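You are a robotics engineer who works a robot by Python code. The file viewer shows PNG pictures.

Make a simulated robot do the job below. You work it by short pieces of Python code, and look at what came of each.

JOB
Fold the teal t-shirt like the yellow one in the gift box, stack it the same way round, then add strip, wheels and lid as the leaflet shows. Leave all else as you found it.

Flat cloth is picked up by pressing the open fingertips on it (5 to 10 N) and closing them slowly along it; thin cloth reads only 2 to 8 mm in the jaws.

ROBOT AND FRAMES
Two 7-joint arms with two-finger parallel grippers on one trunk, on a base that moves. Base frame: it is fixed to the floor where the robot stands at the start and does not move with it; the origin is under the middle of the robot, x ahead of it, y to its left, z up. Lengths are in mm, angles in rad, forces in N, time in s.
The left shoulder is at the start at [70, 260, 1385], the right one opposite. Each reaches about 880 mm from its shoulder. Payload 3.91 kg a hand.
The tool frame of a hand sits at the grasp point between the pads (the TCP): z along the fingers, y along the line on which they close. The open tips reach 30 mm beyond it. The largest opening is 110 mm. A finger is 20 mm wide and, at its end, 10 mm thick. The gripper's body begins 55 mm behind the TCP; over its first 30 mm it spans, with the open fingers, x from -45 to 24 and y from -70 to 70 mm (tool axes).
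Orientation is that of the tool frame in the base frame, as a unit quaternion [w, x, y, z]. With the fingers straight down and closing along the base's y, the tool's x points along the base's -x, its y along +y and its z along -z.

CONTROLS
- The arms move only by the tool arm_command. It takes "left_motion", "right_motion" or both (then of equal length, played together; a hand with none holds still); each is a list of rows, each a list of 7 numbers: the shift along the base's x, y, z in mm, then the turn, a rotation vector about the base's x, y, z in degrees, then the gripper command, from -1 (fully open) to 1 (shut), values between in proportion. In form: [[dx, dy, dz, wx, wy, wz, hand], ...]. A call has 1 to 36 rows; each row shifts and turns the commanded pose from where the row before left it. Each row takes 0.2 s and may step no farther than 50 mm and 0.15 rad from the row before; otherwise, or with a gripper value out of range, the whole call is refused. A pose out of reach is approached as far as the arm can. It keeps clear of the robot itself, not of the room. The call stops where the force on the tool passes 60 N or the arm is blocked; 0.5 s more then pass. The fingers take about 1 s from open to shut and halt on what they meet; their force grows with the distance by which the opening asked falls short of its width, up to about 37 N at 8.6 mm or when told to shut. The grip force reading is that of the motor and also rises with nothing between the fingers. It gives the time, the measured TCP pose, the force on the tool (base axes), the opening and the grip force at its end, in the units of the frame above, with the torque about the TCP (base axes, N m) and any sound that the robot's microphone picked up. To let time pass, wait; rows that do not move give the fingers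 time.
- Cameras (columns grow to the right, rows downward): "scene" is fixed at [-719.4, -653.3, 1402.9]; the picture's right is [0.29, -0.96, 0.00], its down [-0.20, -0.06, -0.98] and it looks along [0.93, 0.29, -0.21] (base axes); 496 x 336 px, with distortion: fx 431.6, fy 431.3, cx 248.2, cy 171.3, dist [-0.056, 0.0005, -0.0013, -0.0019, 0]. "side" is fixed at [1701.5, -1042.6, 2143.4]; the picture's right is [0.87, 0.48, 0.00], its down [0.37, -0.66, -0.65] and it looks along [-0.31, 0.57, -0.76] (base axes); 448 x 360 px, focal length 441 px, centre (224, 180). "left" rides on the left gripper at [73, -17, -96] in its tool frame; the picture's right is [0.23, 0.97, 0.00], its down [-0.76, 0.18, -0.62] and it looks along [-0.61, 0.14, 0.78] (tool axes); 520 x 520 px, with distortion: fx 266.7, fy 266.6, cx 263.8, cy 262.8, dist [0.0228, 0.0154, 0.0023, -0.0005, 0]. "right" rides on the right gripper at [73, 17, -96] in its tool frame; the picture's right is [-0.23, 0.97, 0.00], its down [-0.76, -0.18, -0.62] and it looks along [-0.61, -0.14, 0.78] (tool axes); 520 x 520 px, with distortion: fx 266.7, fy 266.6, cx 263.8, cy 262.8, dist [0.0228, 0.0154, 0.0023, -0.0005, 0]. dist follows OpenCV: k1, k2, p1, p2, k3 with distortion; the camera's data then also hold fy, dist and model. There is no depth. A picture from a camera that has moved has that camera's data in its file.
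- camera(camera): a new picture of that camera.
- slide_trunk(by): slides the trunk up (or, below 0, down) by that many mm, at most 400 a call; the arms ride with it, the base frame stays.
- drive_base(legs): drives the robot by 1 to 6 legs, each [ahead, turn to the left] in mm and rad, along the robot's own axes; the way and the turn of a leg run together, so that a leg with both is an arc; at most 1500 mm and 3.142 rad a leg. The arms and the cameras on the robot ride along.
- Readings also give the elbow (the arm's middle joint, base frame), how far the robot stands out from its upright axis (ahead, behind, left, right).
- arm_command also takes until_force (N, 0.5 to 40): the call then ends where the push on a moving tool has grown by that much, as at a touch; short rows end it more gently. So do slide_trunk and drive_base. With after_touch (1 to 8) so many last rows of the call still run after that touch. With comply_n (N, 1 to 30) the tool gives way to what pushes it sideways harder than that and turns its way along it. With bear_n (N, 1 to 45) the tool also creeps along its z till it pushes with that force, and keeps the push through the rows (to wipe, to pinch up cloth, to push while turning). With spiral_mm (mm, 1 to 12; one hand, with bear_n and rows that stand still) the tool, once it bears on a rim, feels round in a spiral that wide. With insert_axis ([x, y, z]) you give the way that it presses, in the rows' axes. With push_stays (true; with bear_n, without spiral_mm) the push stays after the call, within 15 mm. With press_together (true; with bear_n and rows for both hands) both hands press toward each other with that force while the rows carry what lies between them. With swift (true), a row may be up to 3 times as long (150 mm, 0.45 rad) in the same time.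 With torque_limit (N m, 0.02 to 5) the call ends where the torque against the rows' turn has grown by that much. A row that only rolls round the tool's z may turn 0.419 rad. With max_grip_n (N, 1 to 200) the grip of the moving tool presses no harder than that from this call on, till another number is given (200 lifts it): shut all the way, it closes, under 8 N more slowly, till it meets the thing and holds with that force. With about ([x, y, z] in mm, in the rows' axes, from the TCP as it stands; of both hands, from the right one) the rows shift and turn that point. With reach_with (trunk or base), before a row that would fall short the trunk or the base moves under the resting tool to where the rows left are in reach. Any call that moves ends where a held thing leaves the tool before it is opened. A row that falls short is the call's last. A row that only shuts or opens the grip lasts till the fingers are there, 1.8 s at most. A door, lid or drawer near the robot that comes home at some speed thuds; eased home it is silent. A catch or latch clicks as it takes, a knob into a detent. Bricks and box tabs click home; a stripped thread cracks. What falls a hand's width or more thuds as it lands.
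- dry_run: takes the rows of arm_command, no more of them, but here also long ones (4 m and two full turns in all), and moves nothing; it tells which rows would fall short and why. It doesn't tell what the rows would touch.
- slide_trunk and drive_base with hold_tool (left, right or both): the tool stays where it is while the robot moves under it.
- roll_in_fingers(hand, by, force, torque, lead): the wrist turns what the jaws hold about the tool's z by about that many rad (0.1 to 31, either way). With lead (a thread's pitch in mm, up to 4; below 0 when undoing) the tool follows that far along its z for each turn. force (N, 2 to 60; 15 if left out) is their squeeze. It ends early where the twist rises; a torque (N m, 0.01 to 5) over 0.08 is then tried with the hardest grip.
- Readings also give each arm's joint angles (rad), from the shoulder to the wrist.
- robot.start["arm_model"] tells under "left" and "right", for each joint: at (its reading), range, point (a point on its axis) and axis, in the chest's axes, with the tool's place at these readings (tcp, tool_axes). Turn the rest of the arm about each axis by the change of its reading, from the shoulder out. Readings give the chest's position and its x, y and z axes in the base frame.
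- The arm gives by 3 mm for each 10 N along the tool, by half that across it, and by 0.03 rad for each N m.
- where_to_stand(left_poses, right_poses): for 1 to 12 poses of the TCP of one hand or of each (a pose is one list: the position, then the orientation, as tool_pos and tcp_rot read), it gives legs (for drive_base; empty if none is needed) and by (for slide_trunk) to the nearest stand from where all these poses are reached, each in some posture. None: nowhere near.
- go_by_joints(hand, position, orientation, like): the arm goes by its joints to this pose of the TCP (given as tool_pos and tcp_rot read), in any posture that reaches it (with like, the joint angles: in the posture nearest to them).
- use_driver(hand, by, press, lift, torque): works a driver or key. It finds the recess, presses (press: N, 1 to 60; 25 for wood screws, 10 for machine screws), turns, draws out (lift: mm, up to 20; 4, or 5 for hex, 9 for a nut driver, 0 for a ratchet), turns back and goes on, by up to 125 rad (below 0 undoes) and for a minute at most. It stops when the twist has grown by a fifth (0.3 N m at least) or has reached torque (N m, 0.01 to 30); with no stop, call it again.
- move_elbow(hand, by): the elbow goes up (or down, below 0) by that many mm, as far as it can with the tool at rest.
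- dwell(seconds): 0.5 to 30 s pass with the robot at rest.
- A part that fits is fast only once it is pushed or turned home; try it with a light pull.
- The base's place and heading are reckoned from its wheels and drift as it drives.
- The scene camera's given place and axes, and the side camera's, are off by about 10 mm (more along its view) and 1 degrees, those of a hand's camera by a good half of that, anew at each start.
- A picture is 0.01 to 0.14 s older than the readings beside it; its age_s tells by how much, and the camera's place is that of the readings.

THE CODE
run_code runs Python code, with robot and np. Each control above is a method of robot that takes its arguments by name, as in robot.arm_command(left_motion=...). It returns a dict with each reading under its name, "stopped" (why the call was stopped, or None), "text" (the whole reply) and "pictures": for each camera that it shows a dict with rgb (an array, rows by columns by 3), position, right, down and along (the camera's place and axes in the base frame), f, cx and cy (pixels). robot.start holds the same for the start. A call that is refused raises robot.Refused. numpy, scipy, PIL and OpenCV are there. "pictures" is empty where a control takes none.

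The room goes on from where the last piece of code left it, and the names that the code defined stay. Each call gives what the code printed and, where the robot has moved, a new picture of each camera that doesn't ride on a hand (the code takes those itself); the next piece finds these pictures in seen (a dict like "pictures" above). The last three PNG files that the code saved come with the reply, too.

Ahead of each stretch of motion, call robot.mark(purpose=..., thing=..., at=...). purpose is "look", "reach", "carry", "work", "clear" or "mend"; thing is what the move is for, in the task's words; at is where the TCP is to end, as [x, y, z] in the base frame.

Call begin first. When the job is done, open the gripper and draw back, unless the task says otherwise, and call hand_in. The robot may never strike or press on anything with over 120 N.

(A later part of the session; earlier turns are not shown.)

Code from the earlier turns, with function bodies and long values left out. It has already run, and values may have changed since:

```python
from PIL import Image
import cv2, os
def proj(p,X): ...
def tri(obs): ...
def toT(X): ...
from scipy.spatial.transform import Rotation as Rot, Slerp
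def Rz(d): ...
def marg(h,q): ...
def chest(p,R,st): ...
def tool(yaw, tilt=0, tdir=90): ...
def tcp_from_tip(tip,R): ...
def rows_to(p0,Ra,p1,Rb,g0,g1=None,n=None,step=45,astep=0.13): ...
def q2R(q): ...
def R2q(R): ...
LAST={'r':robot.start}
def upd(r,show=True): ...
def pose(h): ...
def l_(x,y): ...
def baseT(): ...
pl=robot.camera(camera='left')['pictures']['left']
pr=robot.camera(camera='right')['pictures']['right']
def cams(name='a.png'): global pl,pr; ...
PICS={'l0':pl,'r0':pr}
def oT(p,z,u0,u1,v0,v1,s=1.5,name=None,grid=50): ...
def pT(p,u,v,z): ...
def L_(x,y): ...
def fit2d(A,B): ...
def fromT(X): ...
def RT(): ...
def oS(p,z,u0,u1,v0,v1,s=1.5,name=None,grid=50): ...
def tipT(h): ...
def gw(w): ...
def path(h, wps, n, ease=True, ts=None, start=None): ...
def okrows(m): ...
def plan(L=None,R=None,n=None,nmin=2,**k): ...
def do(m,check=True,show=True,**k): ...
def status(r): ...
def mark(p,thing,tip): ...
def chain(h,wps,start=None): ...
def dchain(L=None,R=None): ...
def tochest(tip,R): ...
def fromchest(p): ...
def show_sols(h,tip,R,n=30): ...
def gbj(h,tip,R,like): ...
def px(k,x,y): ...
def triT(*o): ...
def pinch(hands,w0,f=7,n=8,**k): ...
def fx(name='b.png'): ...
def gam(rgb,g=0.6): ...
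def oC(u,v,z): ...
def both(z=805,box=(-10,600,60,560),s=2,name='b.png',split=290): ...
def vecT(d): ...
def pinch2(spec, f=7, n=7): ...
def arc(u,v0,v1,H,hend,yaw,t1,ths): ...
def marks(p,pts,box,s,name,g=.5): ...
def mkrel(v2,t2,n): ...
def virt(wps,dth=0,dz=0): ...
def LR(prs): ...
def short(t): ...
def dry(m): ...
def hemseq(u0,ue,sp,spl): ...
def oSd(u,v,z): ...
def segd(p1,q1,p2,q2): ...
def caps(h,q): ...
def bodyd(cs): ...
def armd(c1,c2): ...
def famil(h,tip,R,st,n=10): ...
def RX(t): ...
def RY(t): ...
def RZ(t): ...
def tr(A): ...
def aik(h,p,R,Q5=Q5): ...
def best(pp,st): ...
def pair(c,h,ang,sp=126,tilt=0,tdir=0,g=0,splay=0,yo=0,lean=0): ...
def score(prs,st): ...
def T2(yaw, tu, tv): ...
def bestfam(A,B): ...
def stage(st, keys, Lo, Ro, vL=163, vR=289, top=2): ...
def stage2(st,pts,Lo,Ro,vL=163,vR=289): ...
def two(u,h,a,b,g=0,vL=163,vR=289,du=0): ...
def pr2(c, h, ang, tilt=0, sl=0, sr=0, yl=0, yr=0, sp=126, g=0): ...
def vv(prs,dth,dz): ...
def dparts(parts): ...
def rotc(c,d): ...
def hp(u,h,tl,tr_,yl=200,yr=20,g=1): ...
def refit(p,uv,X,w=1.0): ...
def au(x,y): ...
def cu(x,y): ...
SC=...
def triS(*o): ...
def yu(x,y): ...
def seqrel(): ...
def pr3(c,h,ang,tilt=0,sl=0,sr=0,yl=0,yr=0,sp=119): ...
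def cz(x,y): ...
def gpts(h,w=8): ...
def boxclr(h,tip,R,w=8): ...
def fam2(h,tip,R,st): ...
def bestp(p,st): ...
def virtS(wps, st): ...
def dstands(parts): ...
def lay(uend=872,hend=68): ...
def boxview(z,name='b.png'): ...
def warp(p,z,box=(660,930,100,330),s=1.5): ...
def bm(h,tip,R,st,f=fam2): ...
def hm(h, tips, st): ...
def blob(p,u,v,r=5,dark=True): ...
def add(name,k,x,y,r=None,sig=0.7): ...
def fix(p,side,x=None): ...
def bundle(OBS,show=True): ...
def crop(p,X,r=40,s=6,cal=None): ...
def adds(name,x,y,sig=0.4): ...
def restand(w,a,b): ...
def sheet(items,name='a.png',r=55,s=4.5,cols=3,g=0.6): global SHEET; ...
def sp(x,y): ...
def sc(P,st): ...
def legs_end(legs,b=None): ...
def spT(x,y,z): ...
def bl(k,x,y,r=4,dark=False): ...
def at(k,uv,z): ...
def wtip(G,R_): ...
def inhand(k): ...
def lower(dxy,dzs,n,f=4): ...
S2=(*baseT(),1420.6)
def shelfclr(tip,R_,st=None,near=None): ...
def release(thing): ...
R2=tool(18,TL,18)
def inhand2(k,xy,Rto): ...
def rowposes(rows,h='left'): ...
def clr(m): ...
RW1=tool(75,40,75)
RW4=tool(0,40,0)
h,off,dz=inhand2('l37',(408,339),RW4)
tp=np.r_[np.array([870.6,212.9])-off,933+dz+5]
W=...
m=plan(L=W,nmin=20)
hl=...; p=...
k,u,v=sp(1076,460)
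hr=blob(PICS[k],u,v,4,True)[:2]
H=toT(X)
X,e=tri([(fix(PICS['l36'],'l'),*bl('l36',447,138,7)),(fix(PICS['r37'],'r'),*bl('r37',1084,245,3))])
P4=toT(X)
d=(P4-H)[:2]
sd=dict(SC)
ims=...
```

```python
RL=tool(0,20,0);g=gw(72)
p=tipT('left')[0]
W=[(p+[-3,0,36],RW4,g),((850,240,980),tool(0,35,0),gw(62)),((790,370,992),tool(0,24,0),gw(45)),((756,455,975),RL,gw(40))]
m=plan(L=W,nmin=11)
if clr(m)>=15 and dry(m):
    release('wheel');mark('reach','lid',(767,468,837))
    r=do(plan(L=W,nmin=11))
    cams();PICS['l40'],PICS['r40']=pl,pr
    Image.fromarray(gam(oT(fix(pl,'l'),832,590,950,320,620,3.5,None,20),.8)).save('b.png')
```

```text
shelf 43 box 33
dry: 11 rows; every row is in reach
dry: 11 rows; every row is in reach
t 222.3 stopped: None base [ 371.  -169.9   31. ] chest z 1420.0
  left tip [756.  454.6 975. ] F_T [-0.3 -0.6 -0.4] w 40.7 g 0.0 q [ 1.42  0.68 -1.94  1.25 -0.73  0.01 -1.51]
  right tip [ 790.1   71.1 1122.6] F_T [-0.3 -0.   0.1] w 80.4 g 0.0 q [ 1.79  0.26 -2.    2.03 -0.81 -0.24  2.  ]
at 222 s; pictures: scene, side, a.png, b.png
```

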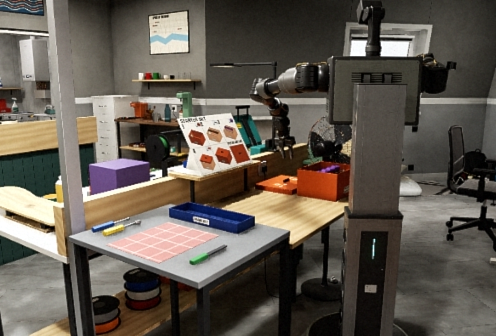

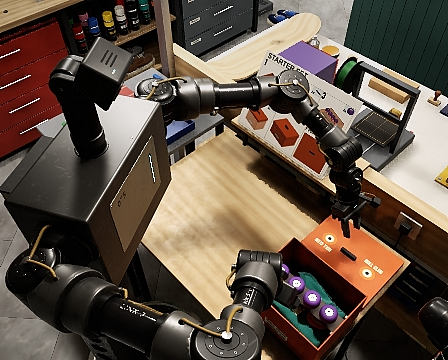

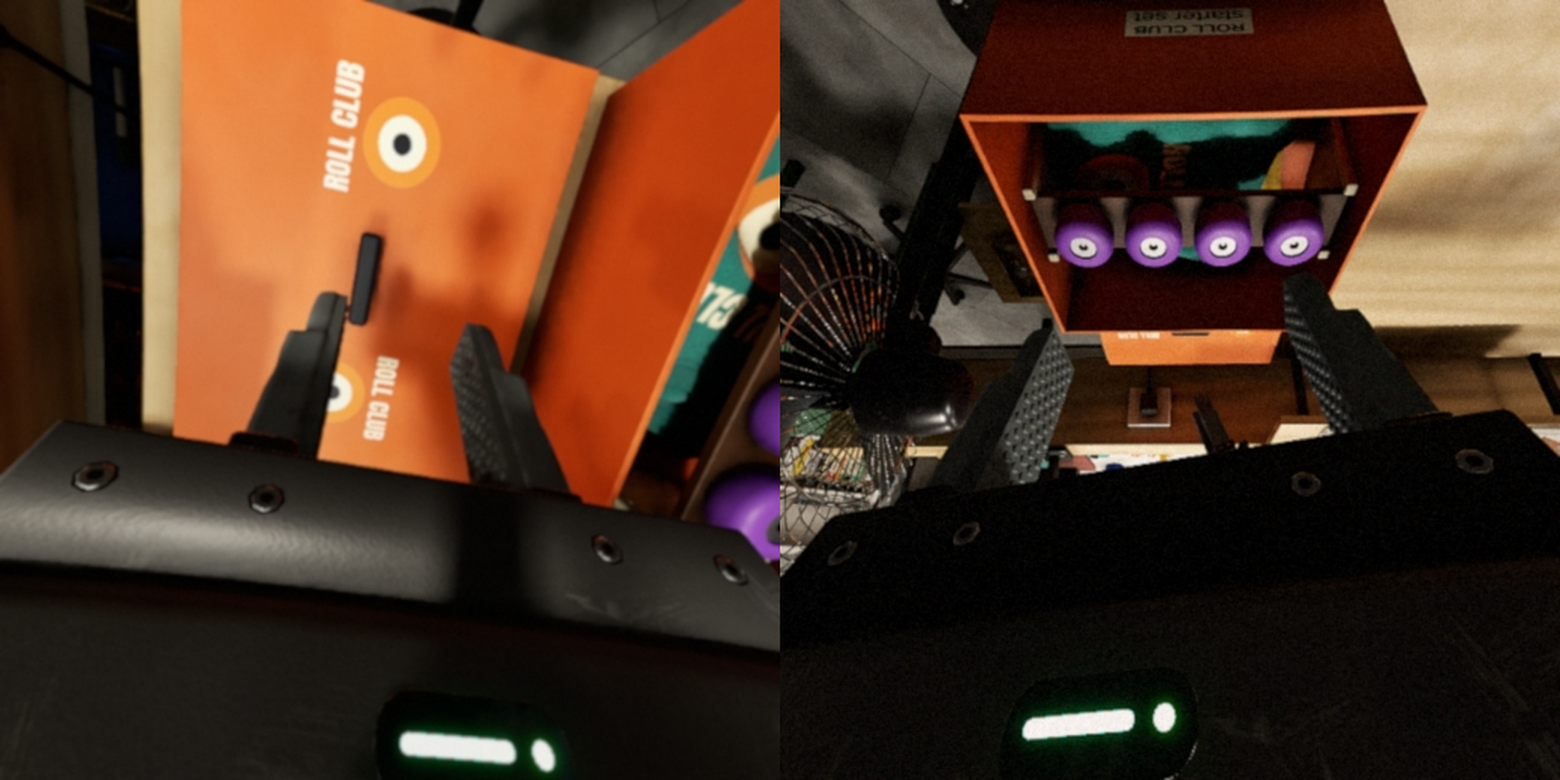

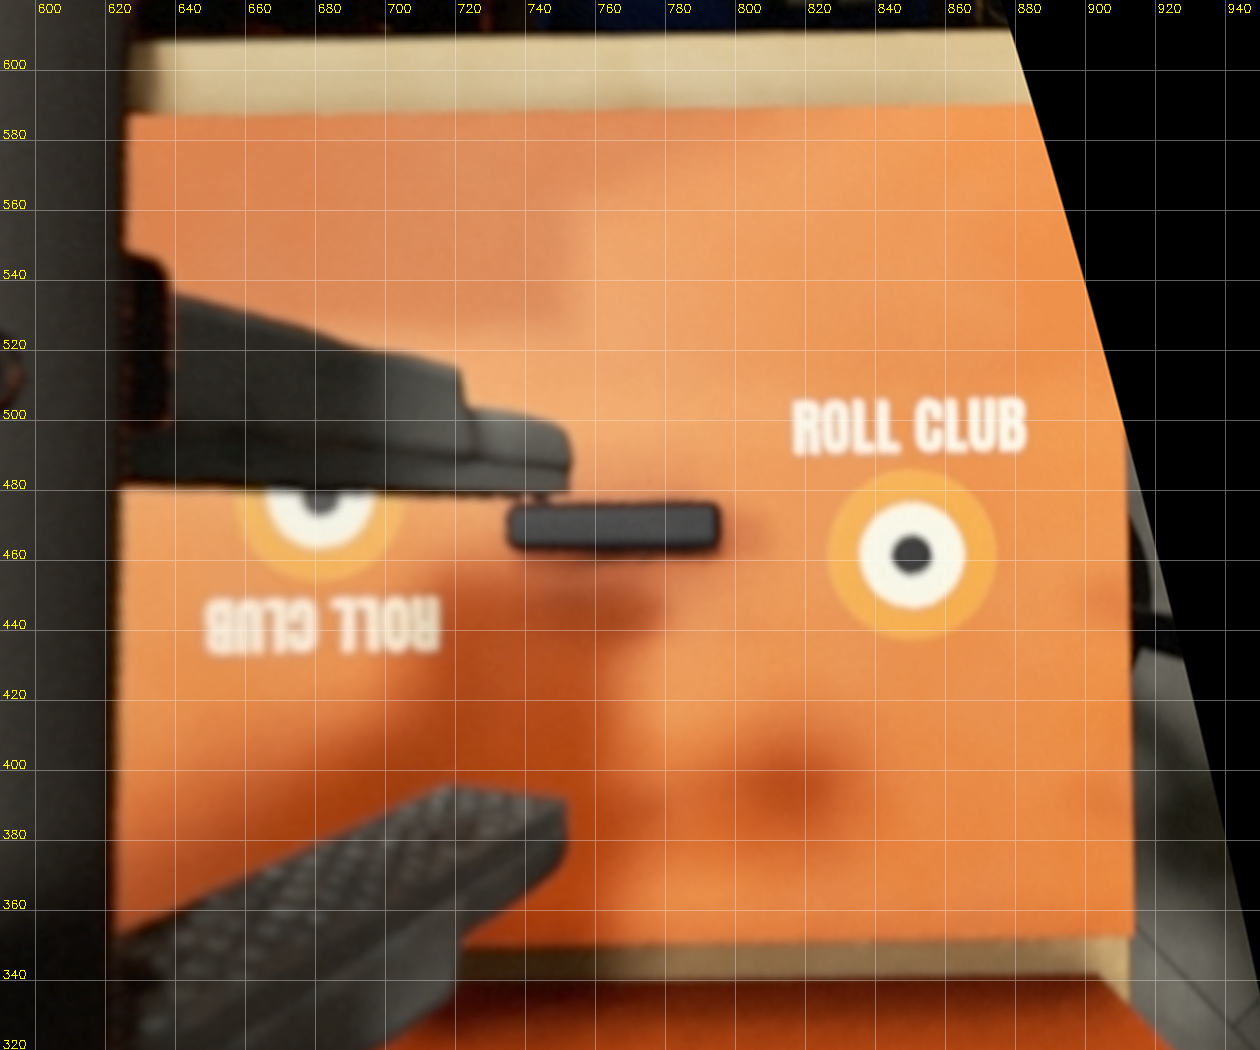

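```python
RL=tool(0.85,20,0.85)
mark('reach','lid',(767,468,837))
m=plan(L=[((765,466,890),RL,gw(38)),((767,468,850),RL,gw(36))],nmin=6)
r=do(m)
cams();PICS['l41'],PICS['r41']=pl,pr
uv=proj(fix(pl,'l'),np.array([fromT(np.array([850.3,461.5,832]))]))[0];lg=blob(pl,*uv,22,True);print(uv,lg)
X,e=tri([(fix(PICS['l40'],'l'),*bl('l40',402,144,12,True)),(fix(pl,'l'),*lg[:2])]);print('logo',toT(X),e)
Image.fromarray(gam(oT(fix(pl,'l'),832,660,900,330,610,4,None,10),.8)).save('b.png')
```

```text
dry: 6 rows; every row is in reach
t 224.0 stopped: None base [ 370.9 -169.9   31. ] chest z 1420.0
  left tip [766.8 467.4 849.9] F_T [-0.2 -0.6 -0.3] w 37.8 g 0.0 q [ 1.16  0.45 -1.98  0.73 -0.55  0.18 -1.62]
  right tip [ 790.2   70.8 1122.6] F_T [-0.2 -0.1  0. ] w 80.4 g 0.0 q [ 1.79  0.26 -2.    2.03 -0.81 -0.24  2.  ]
[318.071  60.253] (np.float64(315.1608322324967), np.float64(60.704128137384416), np.False_)
logo [852.93  461.321 823.   ] [0.3, 0.5]
at 224 s; pictures: scene, side, a.png, b.png
```

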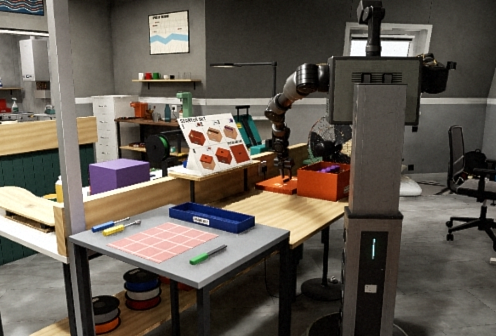

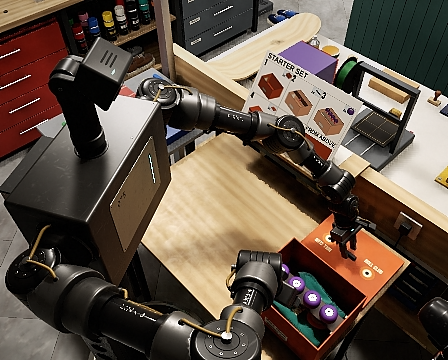

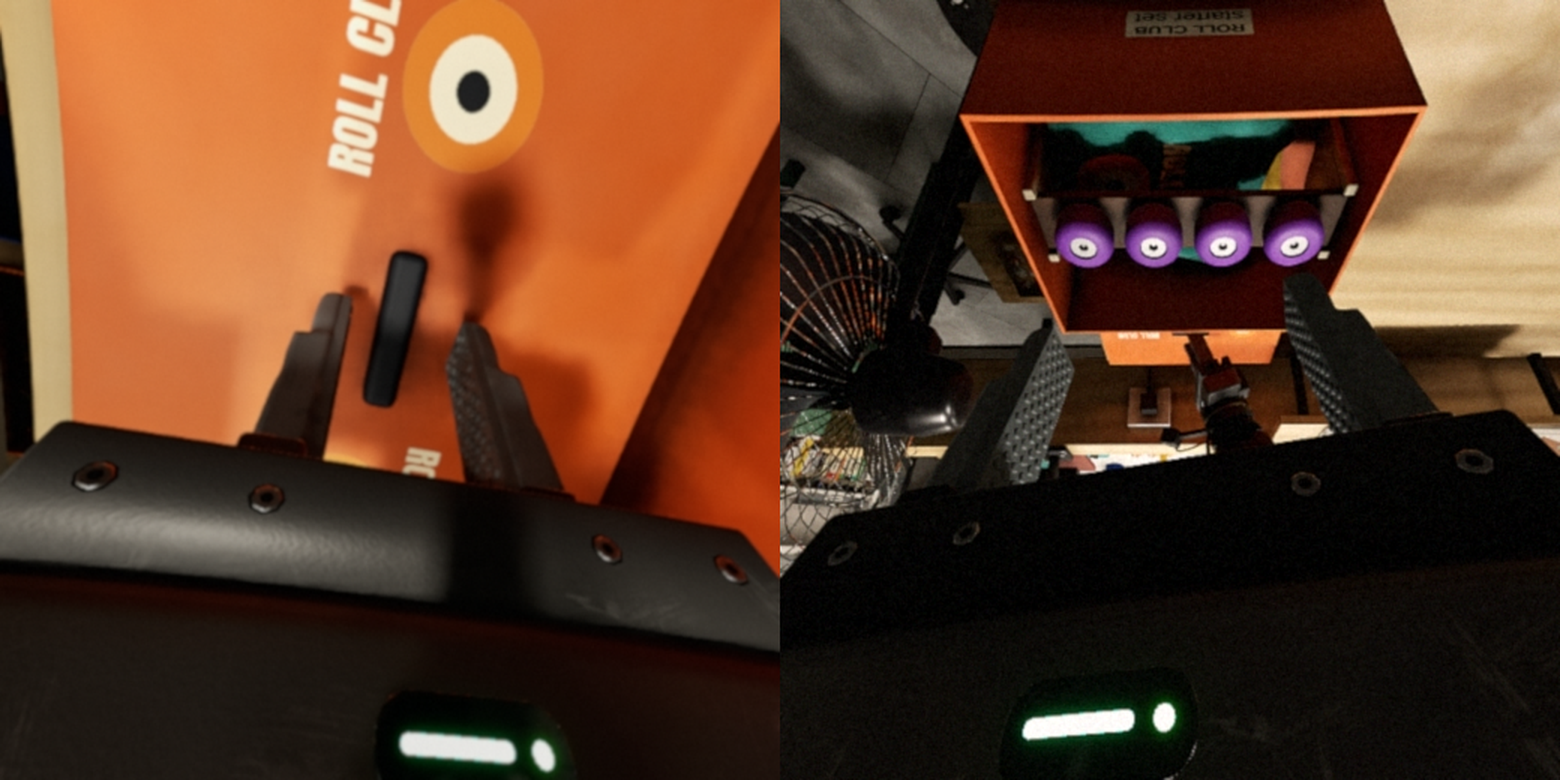

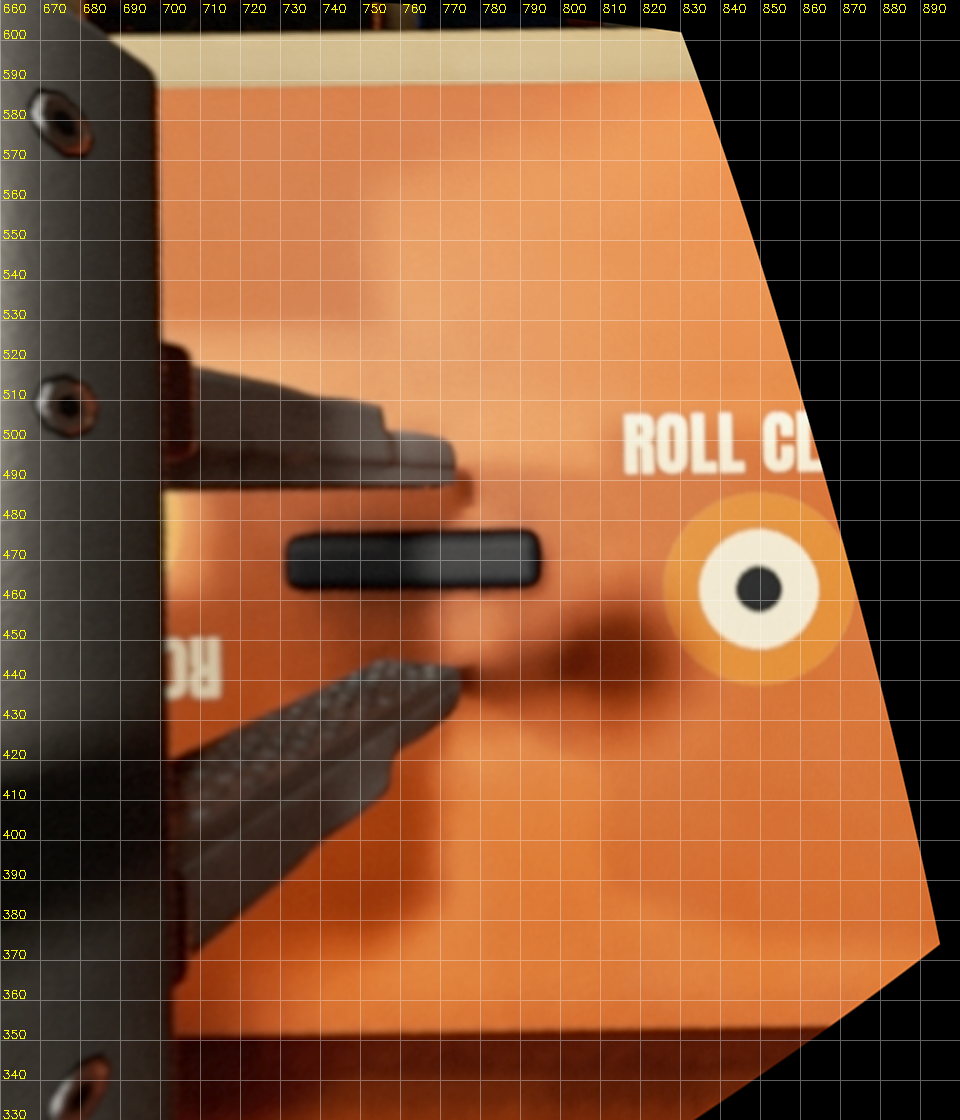

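```python
mark('reach','lid',(767,469,834))
d=np.array(vecT([0.4,1.4,-8]));e=np.array(vecT([0,0,-3.5]))
r=do({'left_motion':[list(d)+[0,0,0,gw(32)]]+[list(e)+[0,0,0,gw(28)]]*3},check=False,until_force=2.5)
r=do({'left_motion':[[0,0,0,0,0,0,1]]*2},check=False)
print(LAST['r'].get('left_wrist_torque'),[k for k in LAST['r']])
cams();PICS['l42'],PICS['r42']=pl,pr
Image.fromarray(gam(oT(fix(pl,'l'),830,660,900,330,610,4,None,10),.8)).save('b.png')
```

```text
t 225.8 stopped: stopped in row 4 (left hand): the force on the tool changed by as much as was asked; the commanded pose now lies on the row's line, as far along as the tool got base [ 370.9 -169.9   31. ] chest z 1419.9
  left tip [767.6 469.5 833.3] F_T [-0.7 -0.6  0.6] w 27.7 g 0.0 q [ 1.12  0.39 -2.    0.6  -0.52  0.25 -1.64]
  right tip [ 790.1   70.6 1122.6] F_T [ 0.2  0.2 -0.1] w 80.4 g 0.1 q [ 1.79  0.26 -2.    2.03 -0.81 -0.24  2.  ]
t 226.6 stopped: None base [ 371.  -169.9   31. ] chest z 1420.0
  left tip [767.7 469.6 833.3] F_T [-0.4 -0.7  0.8] w 13.2 g 36.6 q [ 1.12  0.39 -2.    0.6  -0.52  0.25 -1.64]
  right tip [ 790.2   70.5 1122.6] F_T [ 0.4  0.1 -0.2] w 80.4 g 0.0 q [ 1.79  0.26 -2.    2.03 -0.81 -0.24  2.  ]
   ['left_mean force: [-0.59, -0.45, 0.77]', 'right_mean force: [0.17, 0.02, -0.06]']
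None ['stopped', 'text', 't', 'left_tool_pos', 'left_tcp_rot', 'left_wrist_force', 'left_ft_torque', 'left_gripper_width', 'left_grip_force', 'left_joint angles', 'left_elbow', 'right_tool_pos', 'right_tcp_rot', 'right_wrist_force', 'right_ft_torque', 'right_gripper_width', 'right_grip_force', 'right_joint angles', 'right_elbow', 'trunk travel left (down, up)', 'robot x, y, heading', 'stands out', 'chest position', 'chest axes', 'pictures', 'arm_model', "left joints allow a turn about the tool's z of", "right joints allow a turn about the tool's z of", 'cut short', 'stopped in row 6 (right hand)', 'left_mean force', 'right_mean force', 'stopped in row 13 (left hand)', 'stopped in row 9 (left hand)', 'stopped in row 4 (left hand)']
at 227 s; pictures: scene, side, a.png, b.png
```

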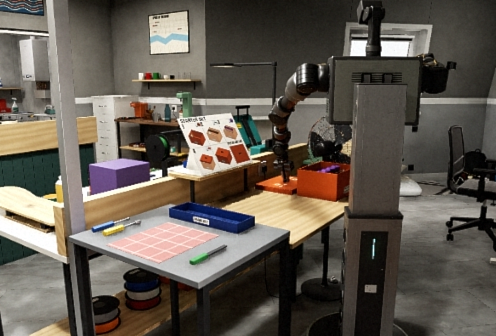

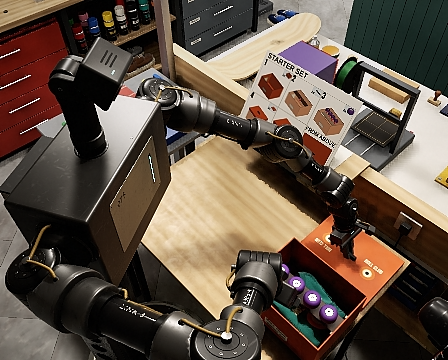

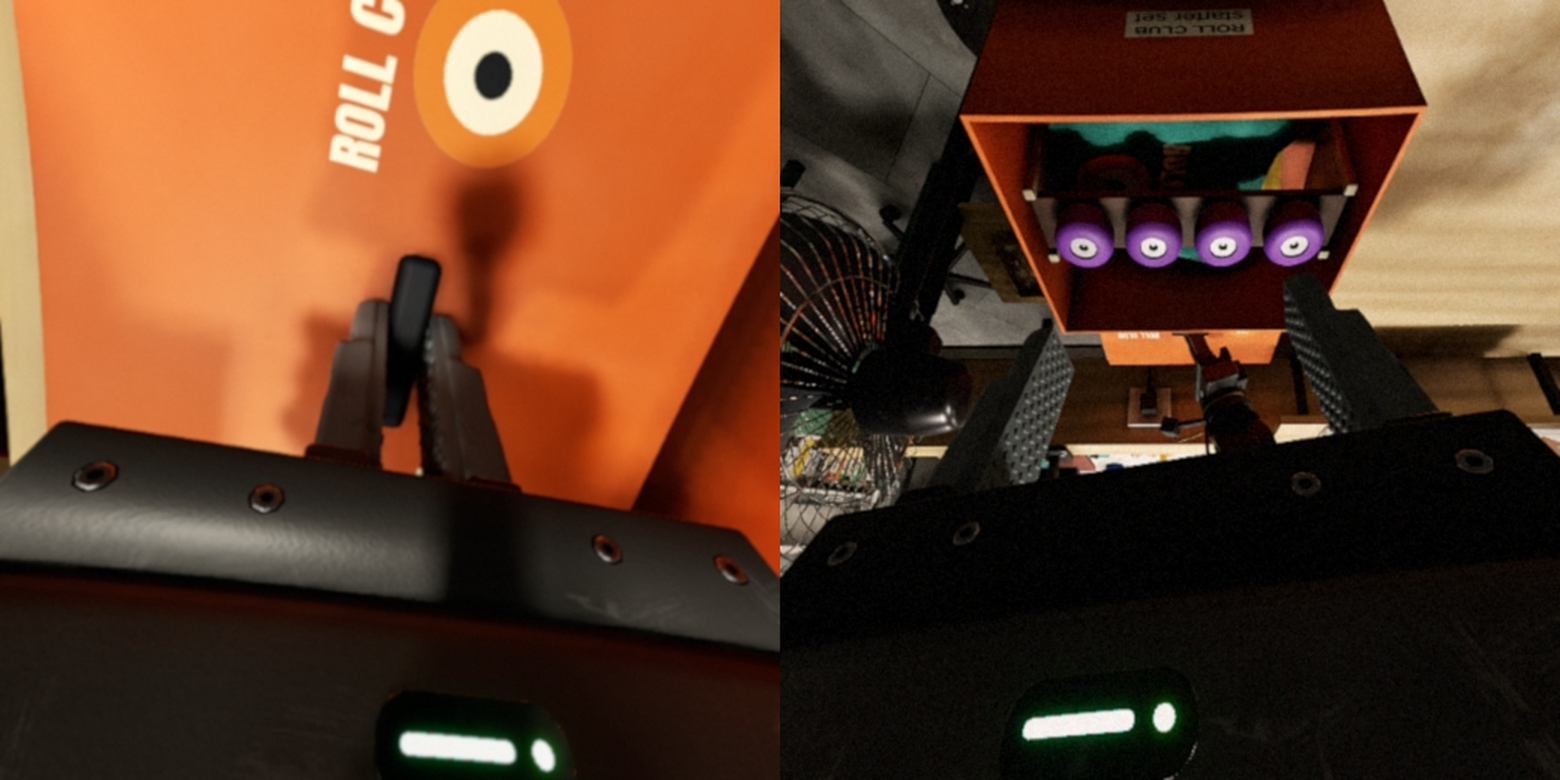

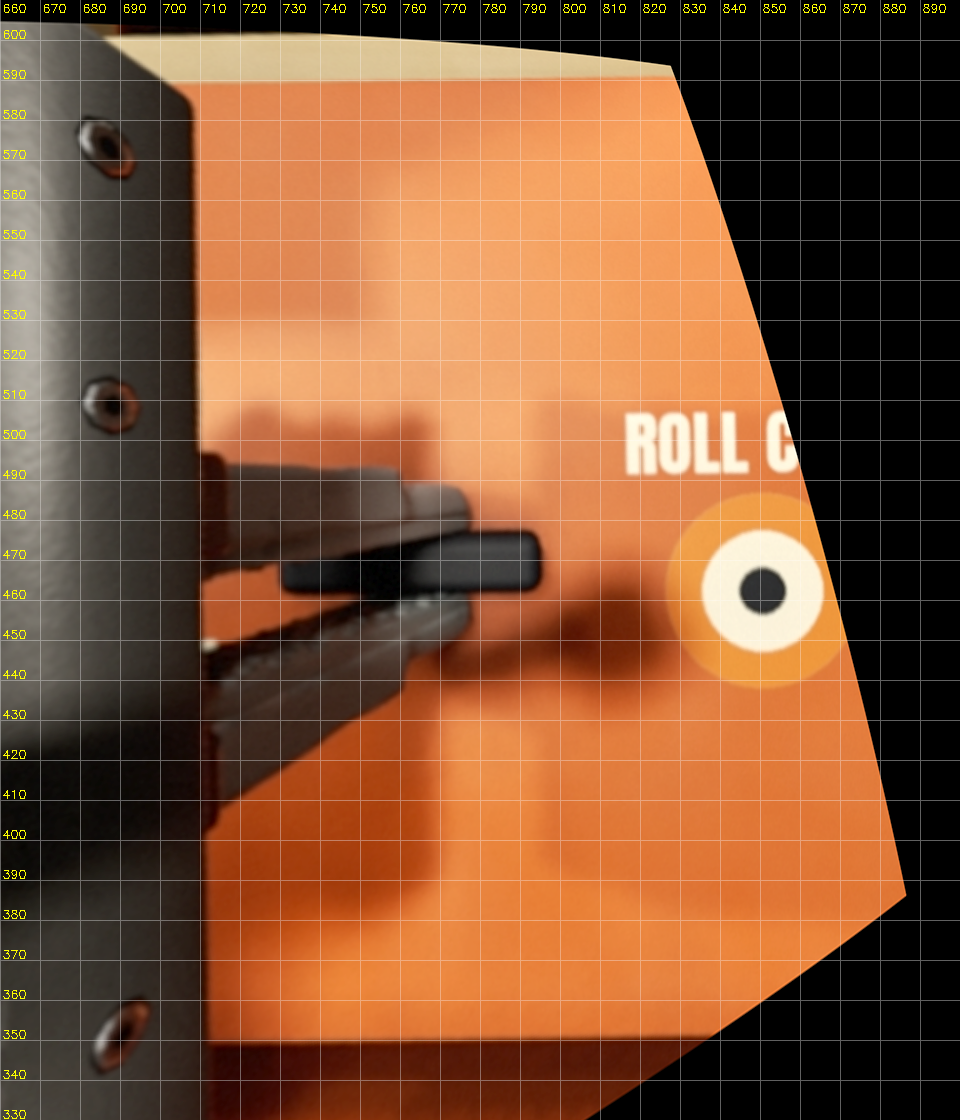

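```python
def prof(k,z,a,b_,n=9,half=8):
    # mean brightness profile across the line a-b (table frame) at height z
    p=fix(PICS[k],k[0]);a=np.array(a,float);b_=np.array(b_,float);t=(b_-a)/np.linalg.norm(b_-a);nrm=np.array([-t[1],t[0]])
    s_=np.arange(-half,half+.01,.1);out=[]
    for w in np.linspace(0,1,n):
        X=np.array([fromT(np.r_[a+(b_-a)*w+nrm*x,z]) for x in s_]);uv=proj(p,X).astype('f4')
        out.append(cv2.remap(p['rgb'],uv[None,:,0],uv[None,:,1],cv2.INTER_CUBIC)[0].astype(float))
    return s_,np.mean(out,0),nrm
def edges(k,z,a,b_):
    s_,P,nrm=prof(k,z,a,b_,25);gr=np.linalg.norm(cv2.GaussianBlur(np.gradient(P,axis=0),(1,0),0,sigmaY=3),axis=1)
    i=[j for j in range(3,len(s_)-3) if gr[j]==gr[max(0,j-12):j+13].max() and gr[j]>.25*gr.max()]
    mid=(np.array(a)+np.array(b_))/2;ax=int(abs(nrm[1])>.5)
    return [(round(float((mid+nrm*s_[j])[ax]),1),round(float(gr[j]),1)) for j in i]
def bl_(side,c,L_=20):
    # piece of the rim's middle line
    A=R2(np.radians(.8));C0=np.array([776.6,212])
    o={'n':((c-L_,-112.5),(c+L_,-112.5)),'f':((c-L_,112.5),(c+L_,112.5)),'l':((-139.5,c-L_),(-139.5,c+L_)),'r':((139.5,c-L_),(139.5,c+L_))}[side]
    return [C0+A@np.array(x) for x in o]
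for k,lst in [('l24',[('n',-30),('n',30),('f',-60),('f',20)]),('l29',[('n',-100),('n',-50),('f',-110),('f',-40),('l',-70),('l',70)]),('l32',[('n',-60),('n',0),('f',-60),('f',20)]),('l35',[('n',0),('n',80),('f',0),('f',80),('r',-70),('r',-10)]),('l38',[('n',80),('n',115),('f',80),('f',115),('r',-80),('r',0),('r',80)]),('r40',[('n',-100),('n',0),('n',100),('f',-100),('f',100),('l',-70),('l',30),('r',-70),('r',50)])]:
    for sd_,c in lst:
        a,b_=bl_(sd_,c);print(k,sd_,((a+b_)/2).round(1),edges(k,946,a,b_))
```

```text
l24 n [748.2  99.1] [(97.1, 2.6), (101.4, 3.0)]
l24 n [808.2  99.9] [(98.3, 4.3), (102.2, 3.0)]
l24 f [715.  323.7] [(321.5, 11.5)]
l24 f [795.  324.8] [(322.8, 14.1)]
l29 n [678.2  98.1] [(95.4, 5.8), (99.6, 6.4)]
l29 n [728.2  98.8] [(95.9, 10.7), (100.3, 5.9)]
l29 f [665. 323.] [(321.4, 15.6)]
l29 f [735.  323.9] [(322.3, 16.4)]
l29 l [638.1 140.1] [(638.5, 0.6), (635.9, 1.1)]
l29 l [636.1 280. ] [(638.9, 8.0), (636.9, 8.3)]
l32 n [718.2  98.7] [(96.5, 4.7), (100.8, 5.6)]
l32 n [778.2  99.5] [(97.2, 9.8), (101.6, 5.6)]
l32 f [715.  323.7] [(322.1, 15.2)]
l32 f [795.  324.8] [(323.2, 15.0)]
l35 n [778.2  99.5] [(97.2, 4.5), (101.4, 5.3)]
l35 n [858.2 100.6] [(98.3, 7.3), (102.6, 4.9)]
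l35 f [775.  324.5] [(322.9, 15.6)]
l35 f [855.  325.6] [(323.9, 16.1)]
l35 r [917.1 144. ] [(920.3, 9.0), (916.5, 9.2)]
l35 r [916.2 203.9] [(919.1, 5.5), (915.2, 5.3)]
l38 n [858.2 100.6] [(98.4, 8.2), (102.8, 5.3)]
l38 n [893.2 101.1] [(98.9, 6.0), (103.2, 5.6)]
l38 f [855.  325.6] [(324.4, 15.8)]
l38 f [890.  326.1] [(324.8, 15.6), (328.6, 11.6)]
l38 r [917.2 134. ] [(920.3, 5.4), (916.4, 7.8)]
l38 r [916.1 213.9] [(919.1, 10.7), (915.1, 10.9)]
l38 r [915.  293.9] [(917.9, 13.7), (913.9, 10.7)]
r40 n [678.2  98.1] [(95.7, 13.0), (99.5, 14.1)]
r40 n [778.2  99.5] [(97.2, 12.8), (100.9, 8.8)]
r40 n [878.2 100.9] [(98.6, 10.5), (102.4, 9.7)]
r40 f [675.  323.1] [(320.5, 3.2), (322.7, 3.0)]
r40 f [875.  325.9] [(322.8, 4.4)]
r40 l [638.1 140.1] [(639.8, 10.0)]
r40 l [636.7 240. ] [(638.7, 7.1)]
r40 r [917.1 144. ] [(919.7, 8.8), (915.5, 6.4)]
r40 r [915.4 263.9] [(918.0, 5.9), (913.6, 5.4)]
at 227 s; pictures: none, as the robot has not moved
```

```python
X,e=tri([(SC,405,227),(fix(PICS['r40'],'r'),*px('r40',1150,404)[1:])]);print('plug',toT(X).round(),e)
p,R_=tipT('left');print(p,np.degrees(Rot.from_matrix(R_@RL.T).as_rotvec()).round(2));RLg=R_.copy();PG=p.copy()
W=[((770,469,852),RLg,1),((795,467,903),RLg,1),((808,466,950),RLg,1),((808,462,995),RLg,1),((802,405,1006),RLg,1),((784,255,1003),RLg,1),((779.5,211.7,992),RLg,1),((779.5,211.7,984),RLg,1)]
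m=plan(L=W,n=22)
def lidclr(m):
    pts=np.array([(x,y,z) for x in np.linspace(-149,145,15) for y in np.linspace(-119.5,120.5,13) for z in (-32.3,-18,-3.3)])
    a=[];b_=[]
    for t,R_ in rowposes(m['left_motion']):
        G=t+pts@Rz(.85).T
        for lo,hi,o in [((85,546,945),(632,750,972),a),((634,96,800),(920,329,946),b_)]: o.append(round(np.linalg.norm(np.maximum(np.maximum(np.array(lo)-G,G-np.array(hi)),0),axis=1).min()))
    print(a,b_);return min(a),min(b_[:-4])
c=lidclr(m)
if min(c)>=12 and toT(X)[1]>615:
    mark('carry','lid',(779.5,211.7,953));r=do(m)
    print(LAST['r']['left_ft_torque'])
    cams();PICS['l43'],PICS['r43']=pl,pr
```

```text
plug [848. 697. 859.] [2.1, 2.3]
[767.743 469.574 833.254] [0.22 0.31 0.28]
[107, 91, 72, 54, 37, 27, 25, 25, 25, 24, 23, 37, 55, 75, 96, 117, 138, 159, 181, 206, 216, 216] [19, 18, 17, 17, 16, 16, 15, 14, 21, 24, 27, 28, 28, 27, 27, 27, 26, 25, 24, 20, 14, 6]
dry: 22 rows; every row is in reach
t 231.5 stopped: None base [ 371.  -169.9   31. ] chest z 1420.0
  left tip [779.3 211.9 983.5] F_T [-0.3 -0.5 -1.5] w 13.2 g 36.5 q [ 1.39  0.4  -1.86  1.72 -0.96 -0.45 -0.88]
  right tip [ 790.3   70.8 1122.5] F_T [-0.3  0.1 -0.1] w 80.4 g 0.1 q [ 1.79  0.26 -2.    2.03 -0.81 -0.24  2.  ]
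[0.04, -0.05, 0.04]
at 231 s; pictures: scene, side, a.png
```

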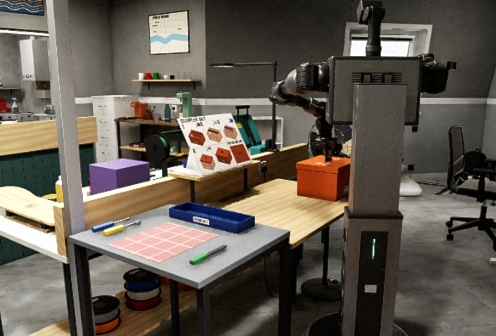

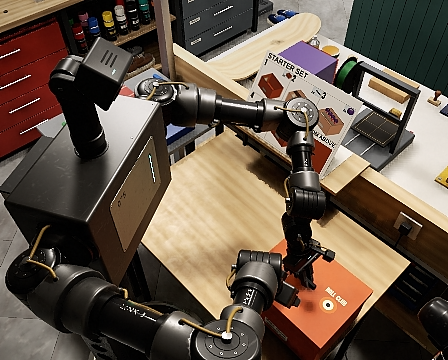

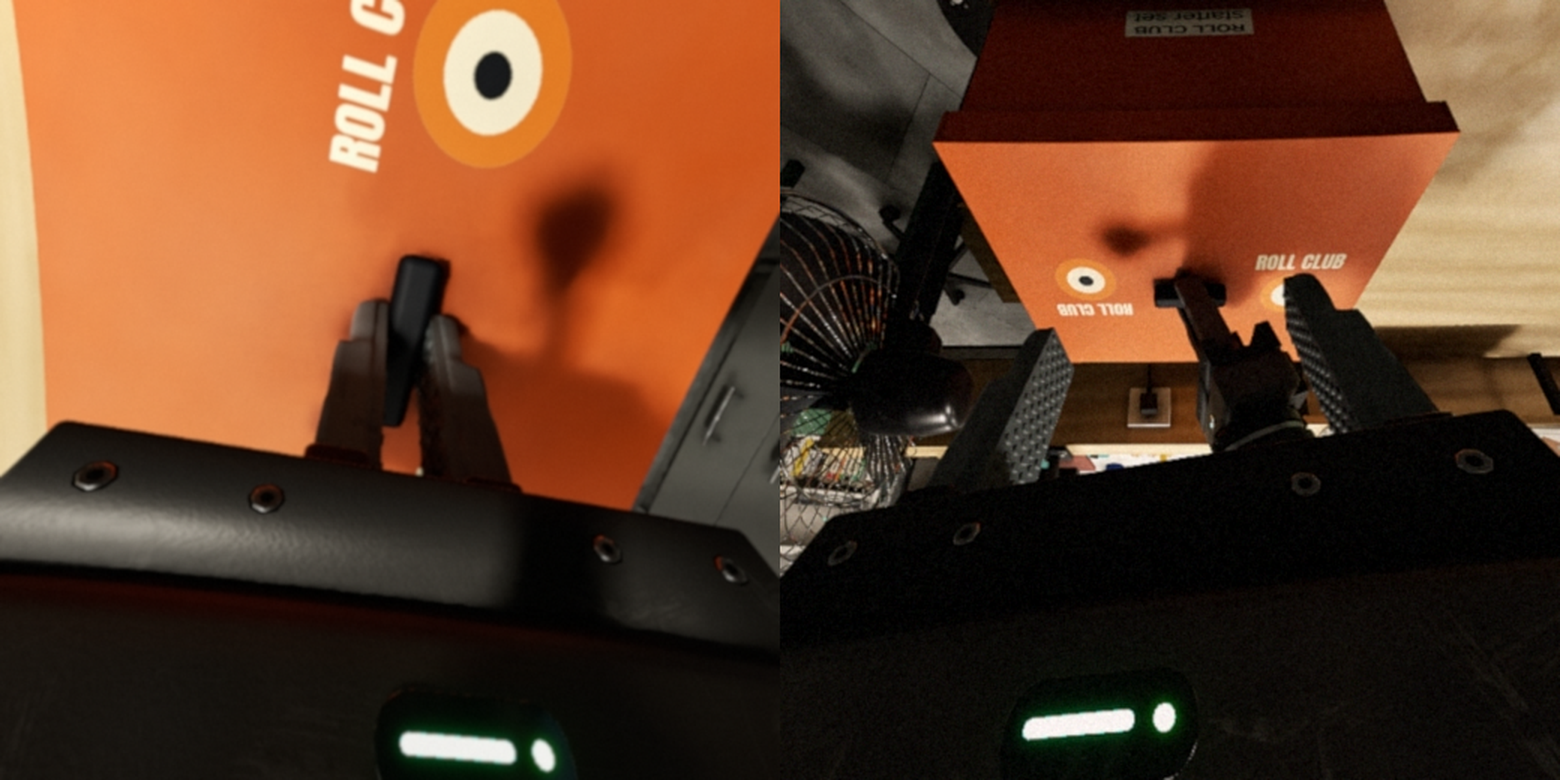

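```python
p,R_=tipT('left');print(p,np.degrees(Rot.from_matrix(R_@RLg.T).as_rotvec()).round(2));zt=p[2]-3.3
def ll_(side,c,L_=18,C0=(777.3,212.2)):
    A=R2(np.radians(.83))
    o={'n':((c-L_,-120),(c+L_,-120)),'f':((c-L_,120),(c+L_,120)),'l':((-147,c-L_),(-147,c+L_)),'r':((147,c-L_),(147,c+L_))}[side]
    return [np.array(C0)+A@np.array(x) for x in o]
for k,lst in [('l43',[('n',-30),('n',40),('f',-30),('f',35)]),('r43',[('n',-120),('n',0),('n',120),('f',40),('f',90),('l',-95),('l',-10),('r',-95),('r',-10),('r',30)])]:
    for sd_,c in lst:
        a,b_=ll_(sd_,c);print(k,sd_,((a+b_)/2).round(1),edges(k,zt,a,b_))
lgl=bl('l43',492,75,22,True);lgr=bl('r43',1086,280,10,True);print(lgl,bl('l42',492,75,22,True))
print('logo L',at('l43',lgl,zt),'R',at('r43',lgr,zt));X,e=tri([(fix(PICS['l43'],'l'),*lgl),(fix(PICS['r43'],'r'),*lgr)]);print(toT(X),e)
sheet([('r43',[635,92,960]),('r43',[924,96,960])],'b.png',r=35,s=10,cols=2,g=0.5)
```

```text
[779.268 211.865 983.538] [-0.13  0.09 -0.02]
l43 n [749.   91.8] [(85.2, 2.4), (88.7, 1.1), (92.3, 3.3)]
l43 n [819.   92.8] [(93.2, 9.5)]
l43 f [745.6 331.8] [(332.2, 6.2)]
l43 f [810.6 332.7] [(333.0, 9.3)]
r43 n [659.1  90.5] [(90.7, 10.8)]
r43 n [779.   92.2] [(92.5, 11.3)]
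r43 n [899.  94.] [(94.2, 10.1)]
r43 f [815.6 332.8] [(334.0, 4.3)]
r43 f [865.6 333.5] [(333.8, 4.3)]
r43 l [631.7 115.1] [(630.7, 2.0)]
r43 l [630.5 200.1] [(629.8, 5.3)]
r43 r [925.7 119.3] [(925.2, 9.4)]
r43 r [924.4 204.3] [(923.9, 7.4)]
r43 r [923.9 244.3] [(923.4, 3.8)]
(np.float64(328.21074181117535), np.float64(49.96814471148971)) (np.float64(328.4054259634888), np.float64(49.97190669371197))
logo L [862.4 204.9 980.2] R [861.9 204.8 980.2]
[862.221 204.983 980.2  ] [0.7, 0.2]
at 231 s; pictures: b.png
```

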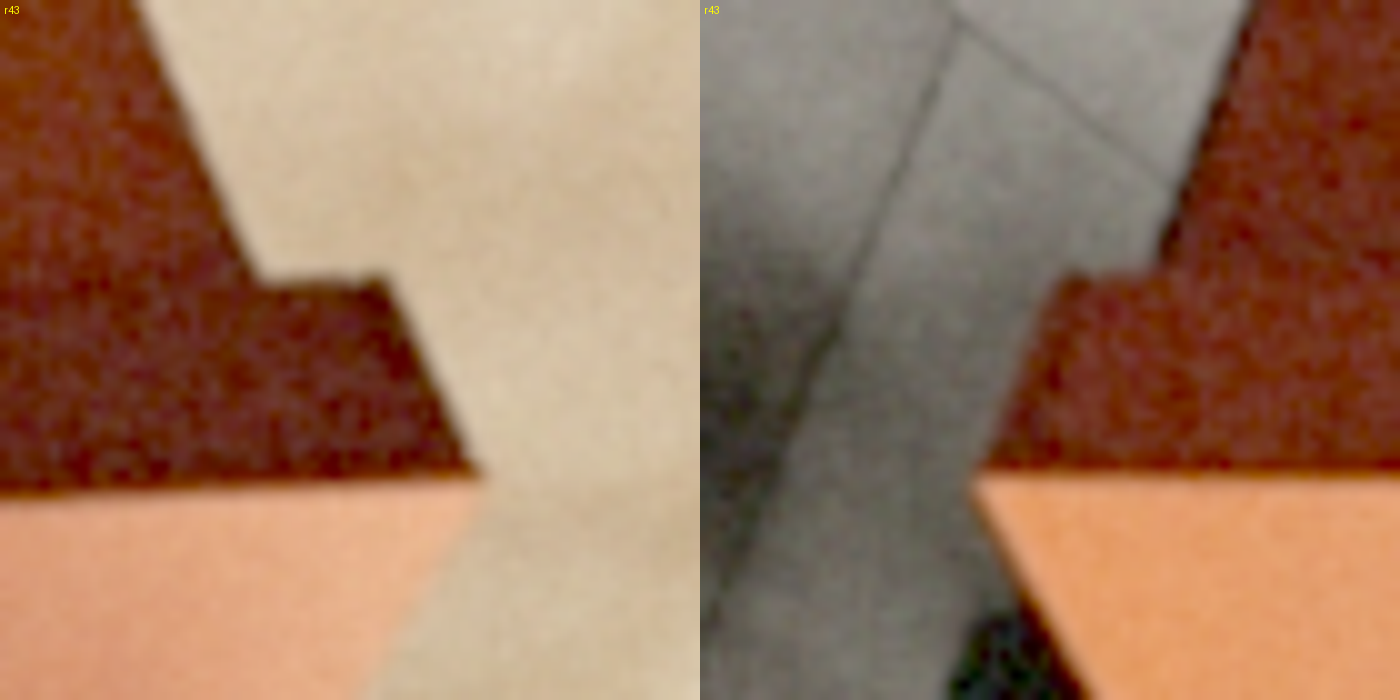

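```python
r=lower((0.1,-0.4),-34,9,f=5)
print(LAST['r']['left_ft_torque'])
cams();PICS['l44'],PICS['r44']=pl,pr
sheet([('r44',[635,92,935]),('r44',[924,96,935])],'b.png',r=35,s=10,cols=2,g=0.5)
```

```text
t 234.3 stopped: stopped in row 10 (left hand): the force on the tool changed by as much as was asked; the commanded pose now lies on the row's line, as far along as the tool got base [ 371.  -169.9   31. ] chest z 1420.0
  left tip [779.3 210.6 953.3] F_T [ 0.2 -0.2  0.3] w 13.2 g 37.0 q [ 1.33  0.39 -1.88  1.66 -0.9  -0.48 -0.95]
  right tip [ 790.    70.6 1122.6] F_T [-0.1  0.4  0.1] w 80.4 g 0.1 q [ 1.79  0.26 -2.    2.03 -0.81 -0.24  2.  ]
[0.12, -0.22, 0.06]
at 234 s; pictures: scene, side, a.png, b.png
```

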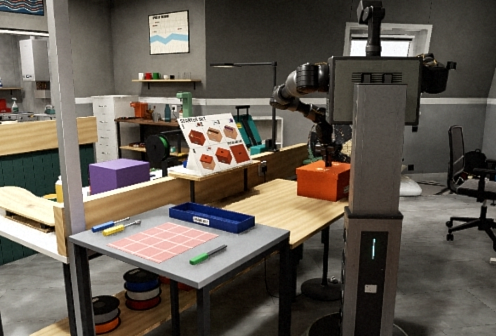

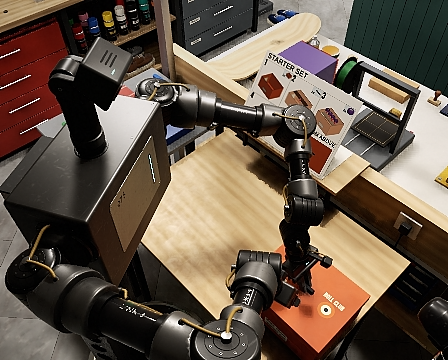

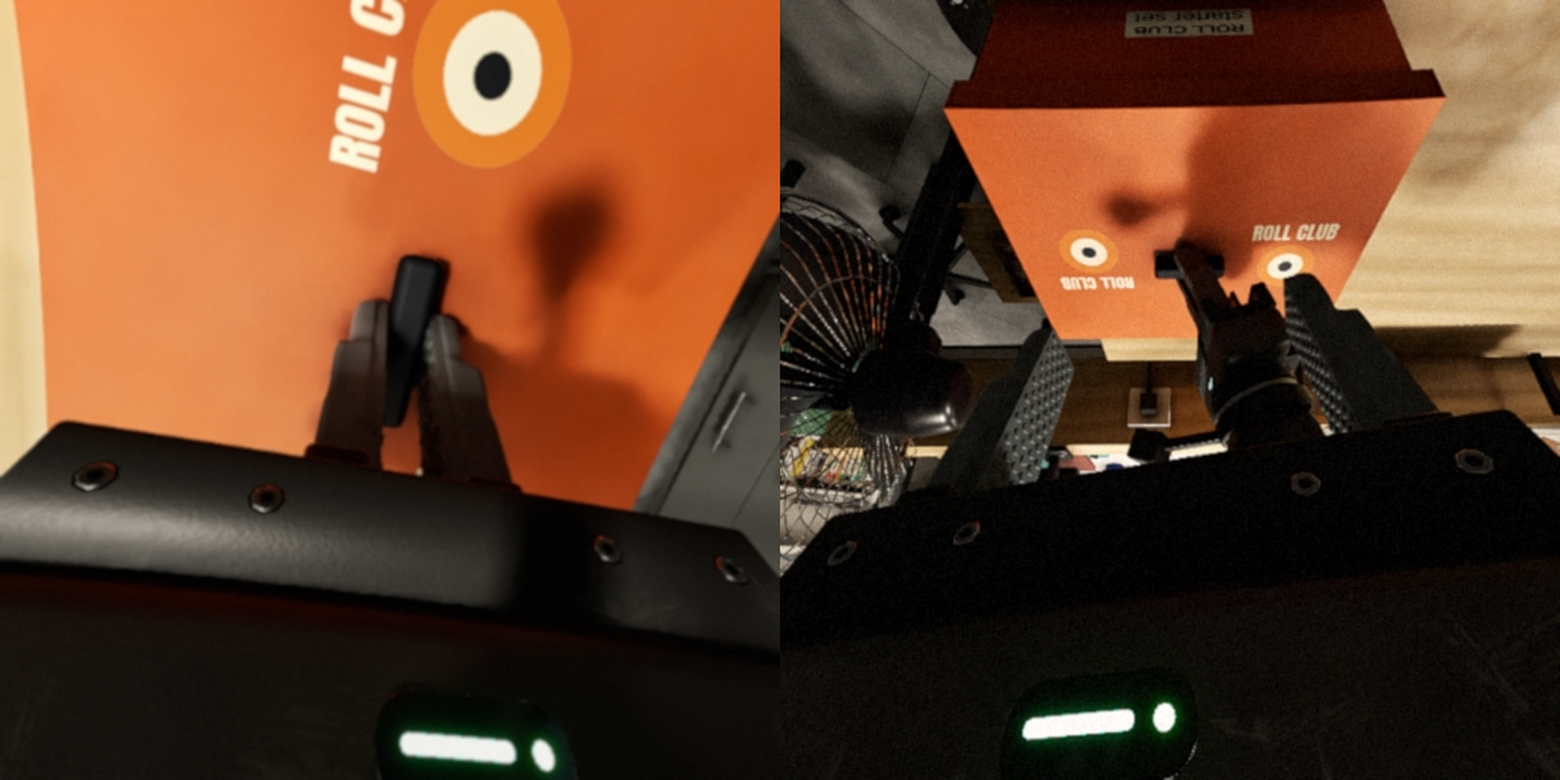

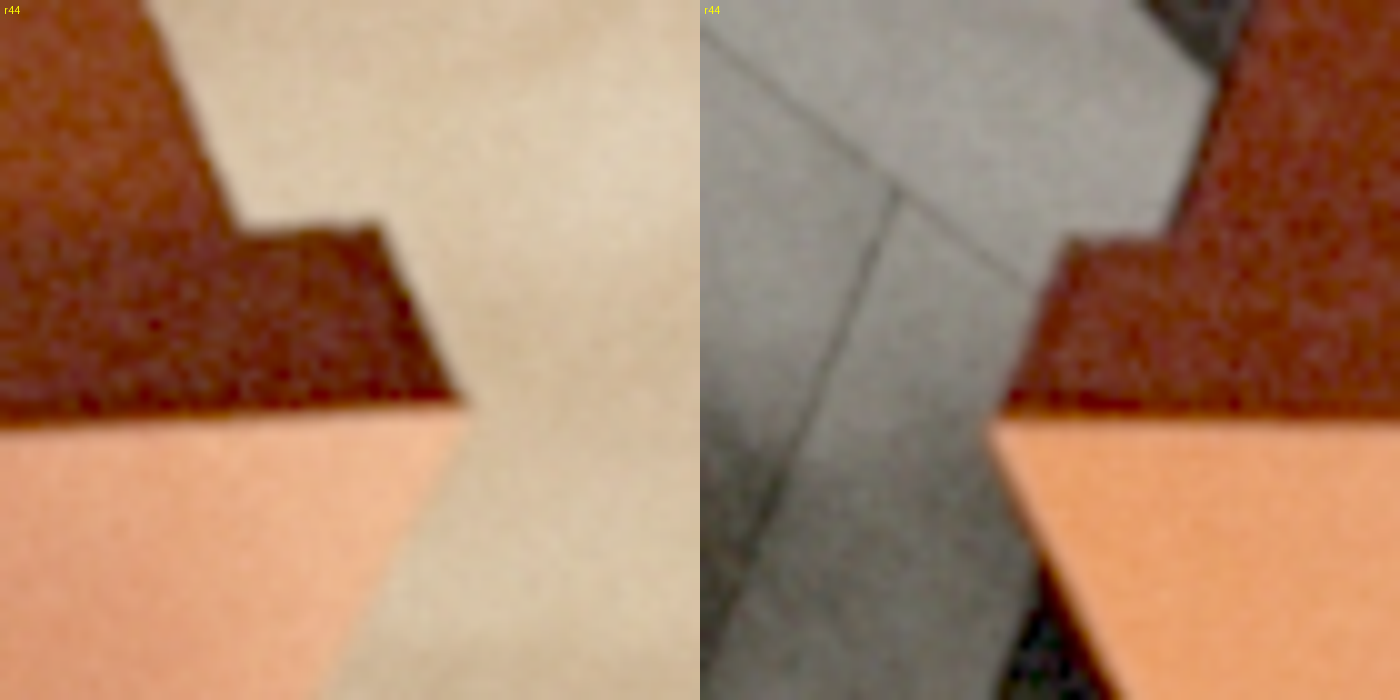

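```python
mark('work','lid',(779.3,210.8,952))
try:
    r=do({'left_motion':[[0,0,0,0,0,0,1]]*4},check=False,bear_n=25,insert_axis=[0,0,-1])
except robot.Refused as e:
    print('refused',e)
print(r['text'][-500:]);print(LAST['r']['left_ft_torque'])
cams();PICS['l45'],PICS['r45']=pl,pr
for k in ('r44','r45'):
    print(k,[(sd_,edges(k,950,*ll_(sd_,c))) for sd_,c in [('n',-120),('n',0),('n',120),('f',40),('f',90),('l',-95),('l',-10),('r',-95),('r',30)]])
```

```text
t 235.3 stopped: None base [ 370.9 -169.9   31. ] chest z 1420.2
  left tip [778.1 210.1 951.8] F_T [-3.6  1.  22.7] w 13.2 g 37.0 q [ 1.32  0.39 -1.88  1.65 -0.89 -0.48 -0.96]
  right tip [ 788.1   69.5 1123.3] F_T [0.1 0.3 0.1] w 80.4 g 0.1 q [ 1.79  0.26 -2.    2.03 -0.81 -0.24  2.  ]
   ['left_mean force: [-2.77, 1.69, 16.44]', 'right_mean force: [0.13, 0.11, 0.09]']
3, 0.04, 0.01]
right_gripper_width: 80.4
right_grip_force: 0.1
right_joint angles: [1.791, 0.265, -1.998, 2.028, -0.81, -0.243, 2.005]
right_elbow: [1603.0, -873.0, 1489.0]
left joints allow a turn about the tool's z of: [2.269, -4.363]
trunk travel left (down, up): [-930.0, 10.0]
robot x, y, heading: [1111.7, -633.4, 0.194]
stands out: [600.0, 280.0, 450.0, 400.0]
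chest position: [1107.1, -632.3, 1420.2]
chest axes: [[0.9809, 0.1944, 0.0022], [-0.1944, 0.9809, -0.0001], [-0.0022, -0.0003, 1.0]]
[-0.11, 0.24, 0.02]
r44 [('n', [(89.4, 11.6)]), ('n', [(91.2, 11.6)]), ('n', [(93.2, 10.6)]), ('f', [(331.4, 1.2)]), ('f', [(328.5, 0.6), (331.4, 0.9), (334.2, 0.8), (337.3, 0.5), (340.3, 0.3)]), ('l', [(630.6, 1.8)]), ('l', [(629.7, 5.7)]), ('r', [(925.4, 9.6)]), ('r', [(923.6, 7.0)])]
r45 [('n', [(87.9, 11.3)]), ('n', [(89.8, 12.3)]), ('n', [(91.9, 10.9)]), ('f', [(329.0, 1.4)]), ('f', [(326.2, 0.6), (329.0, 0.9), (331.8, 0.8), (334.9, 0.5)]), ('l', [(630.4, 2.7)]), ('l', [(629.3, 5.6)]), ('r', [(923.4, 9.7)]), ('r', [(921.6, 7.0)])]
at 235 s; pictures: scene, side, a.png
```

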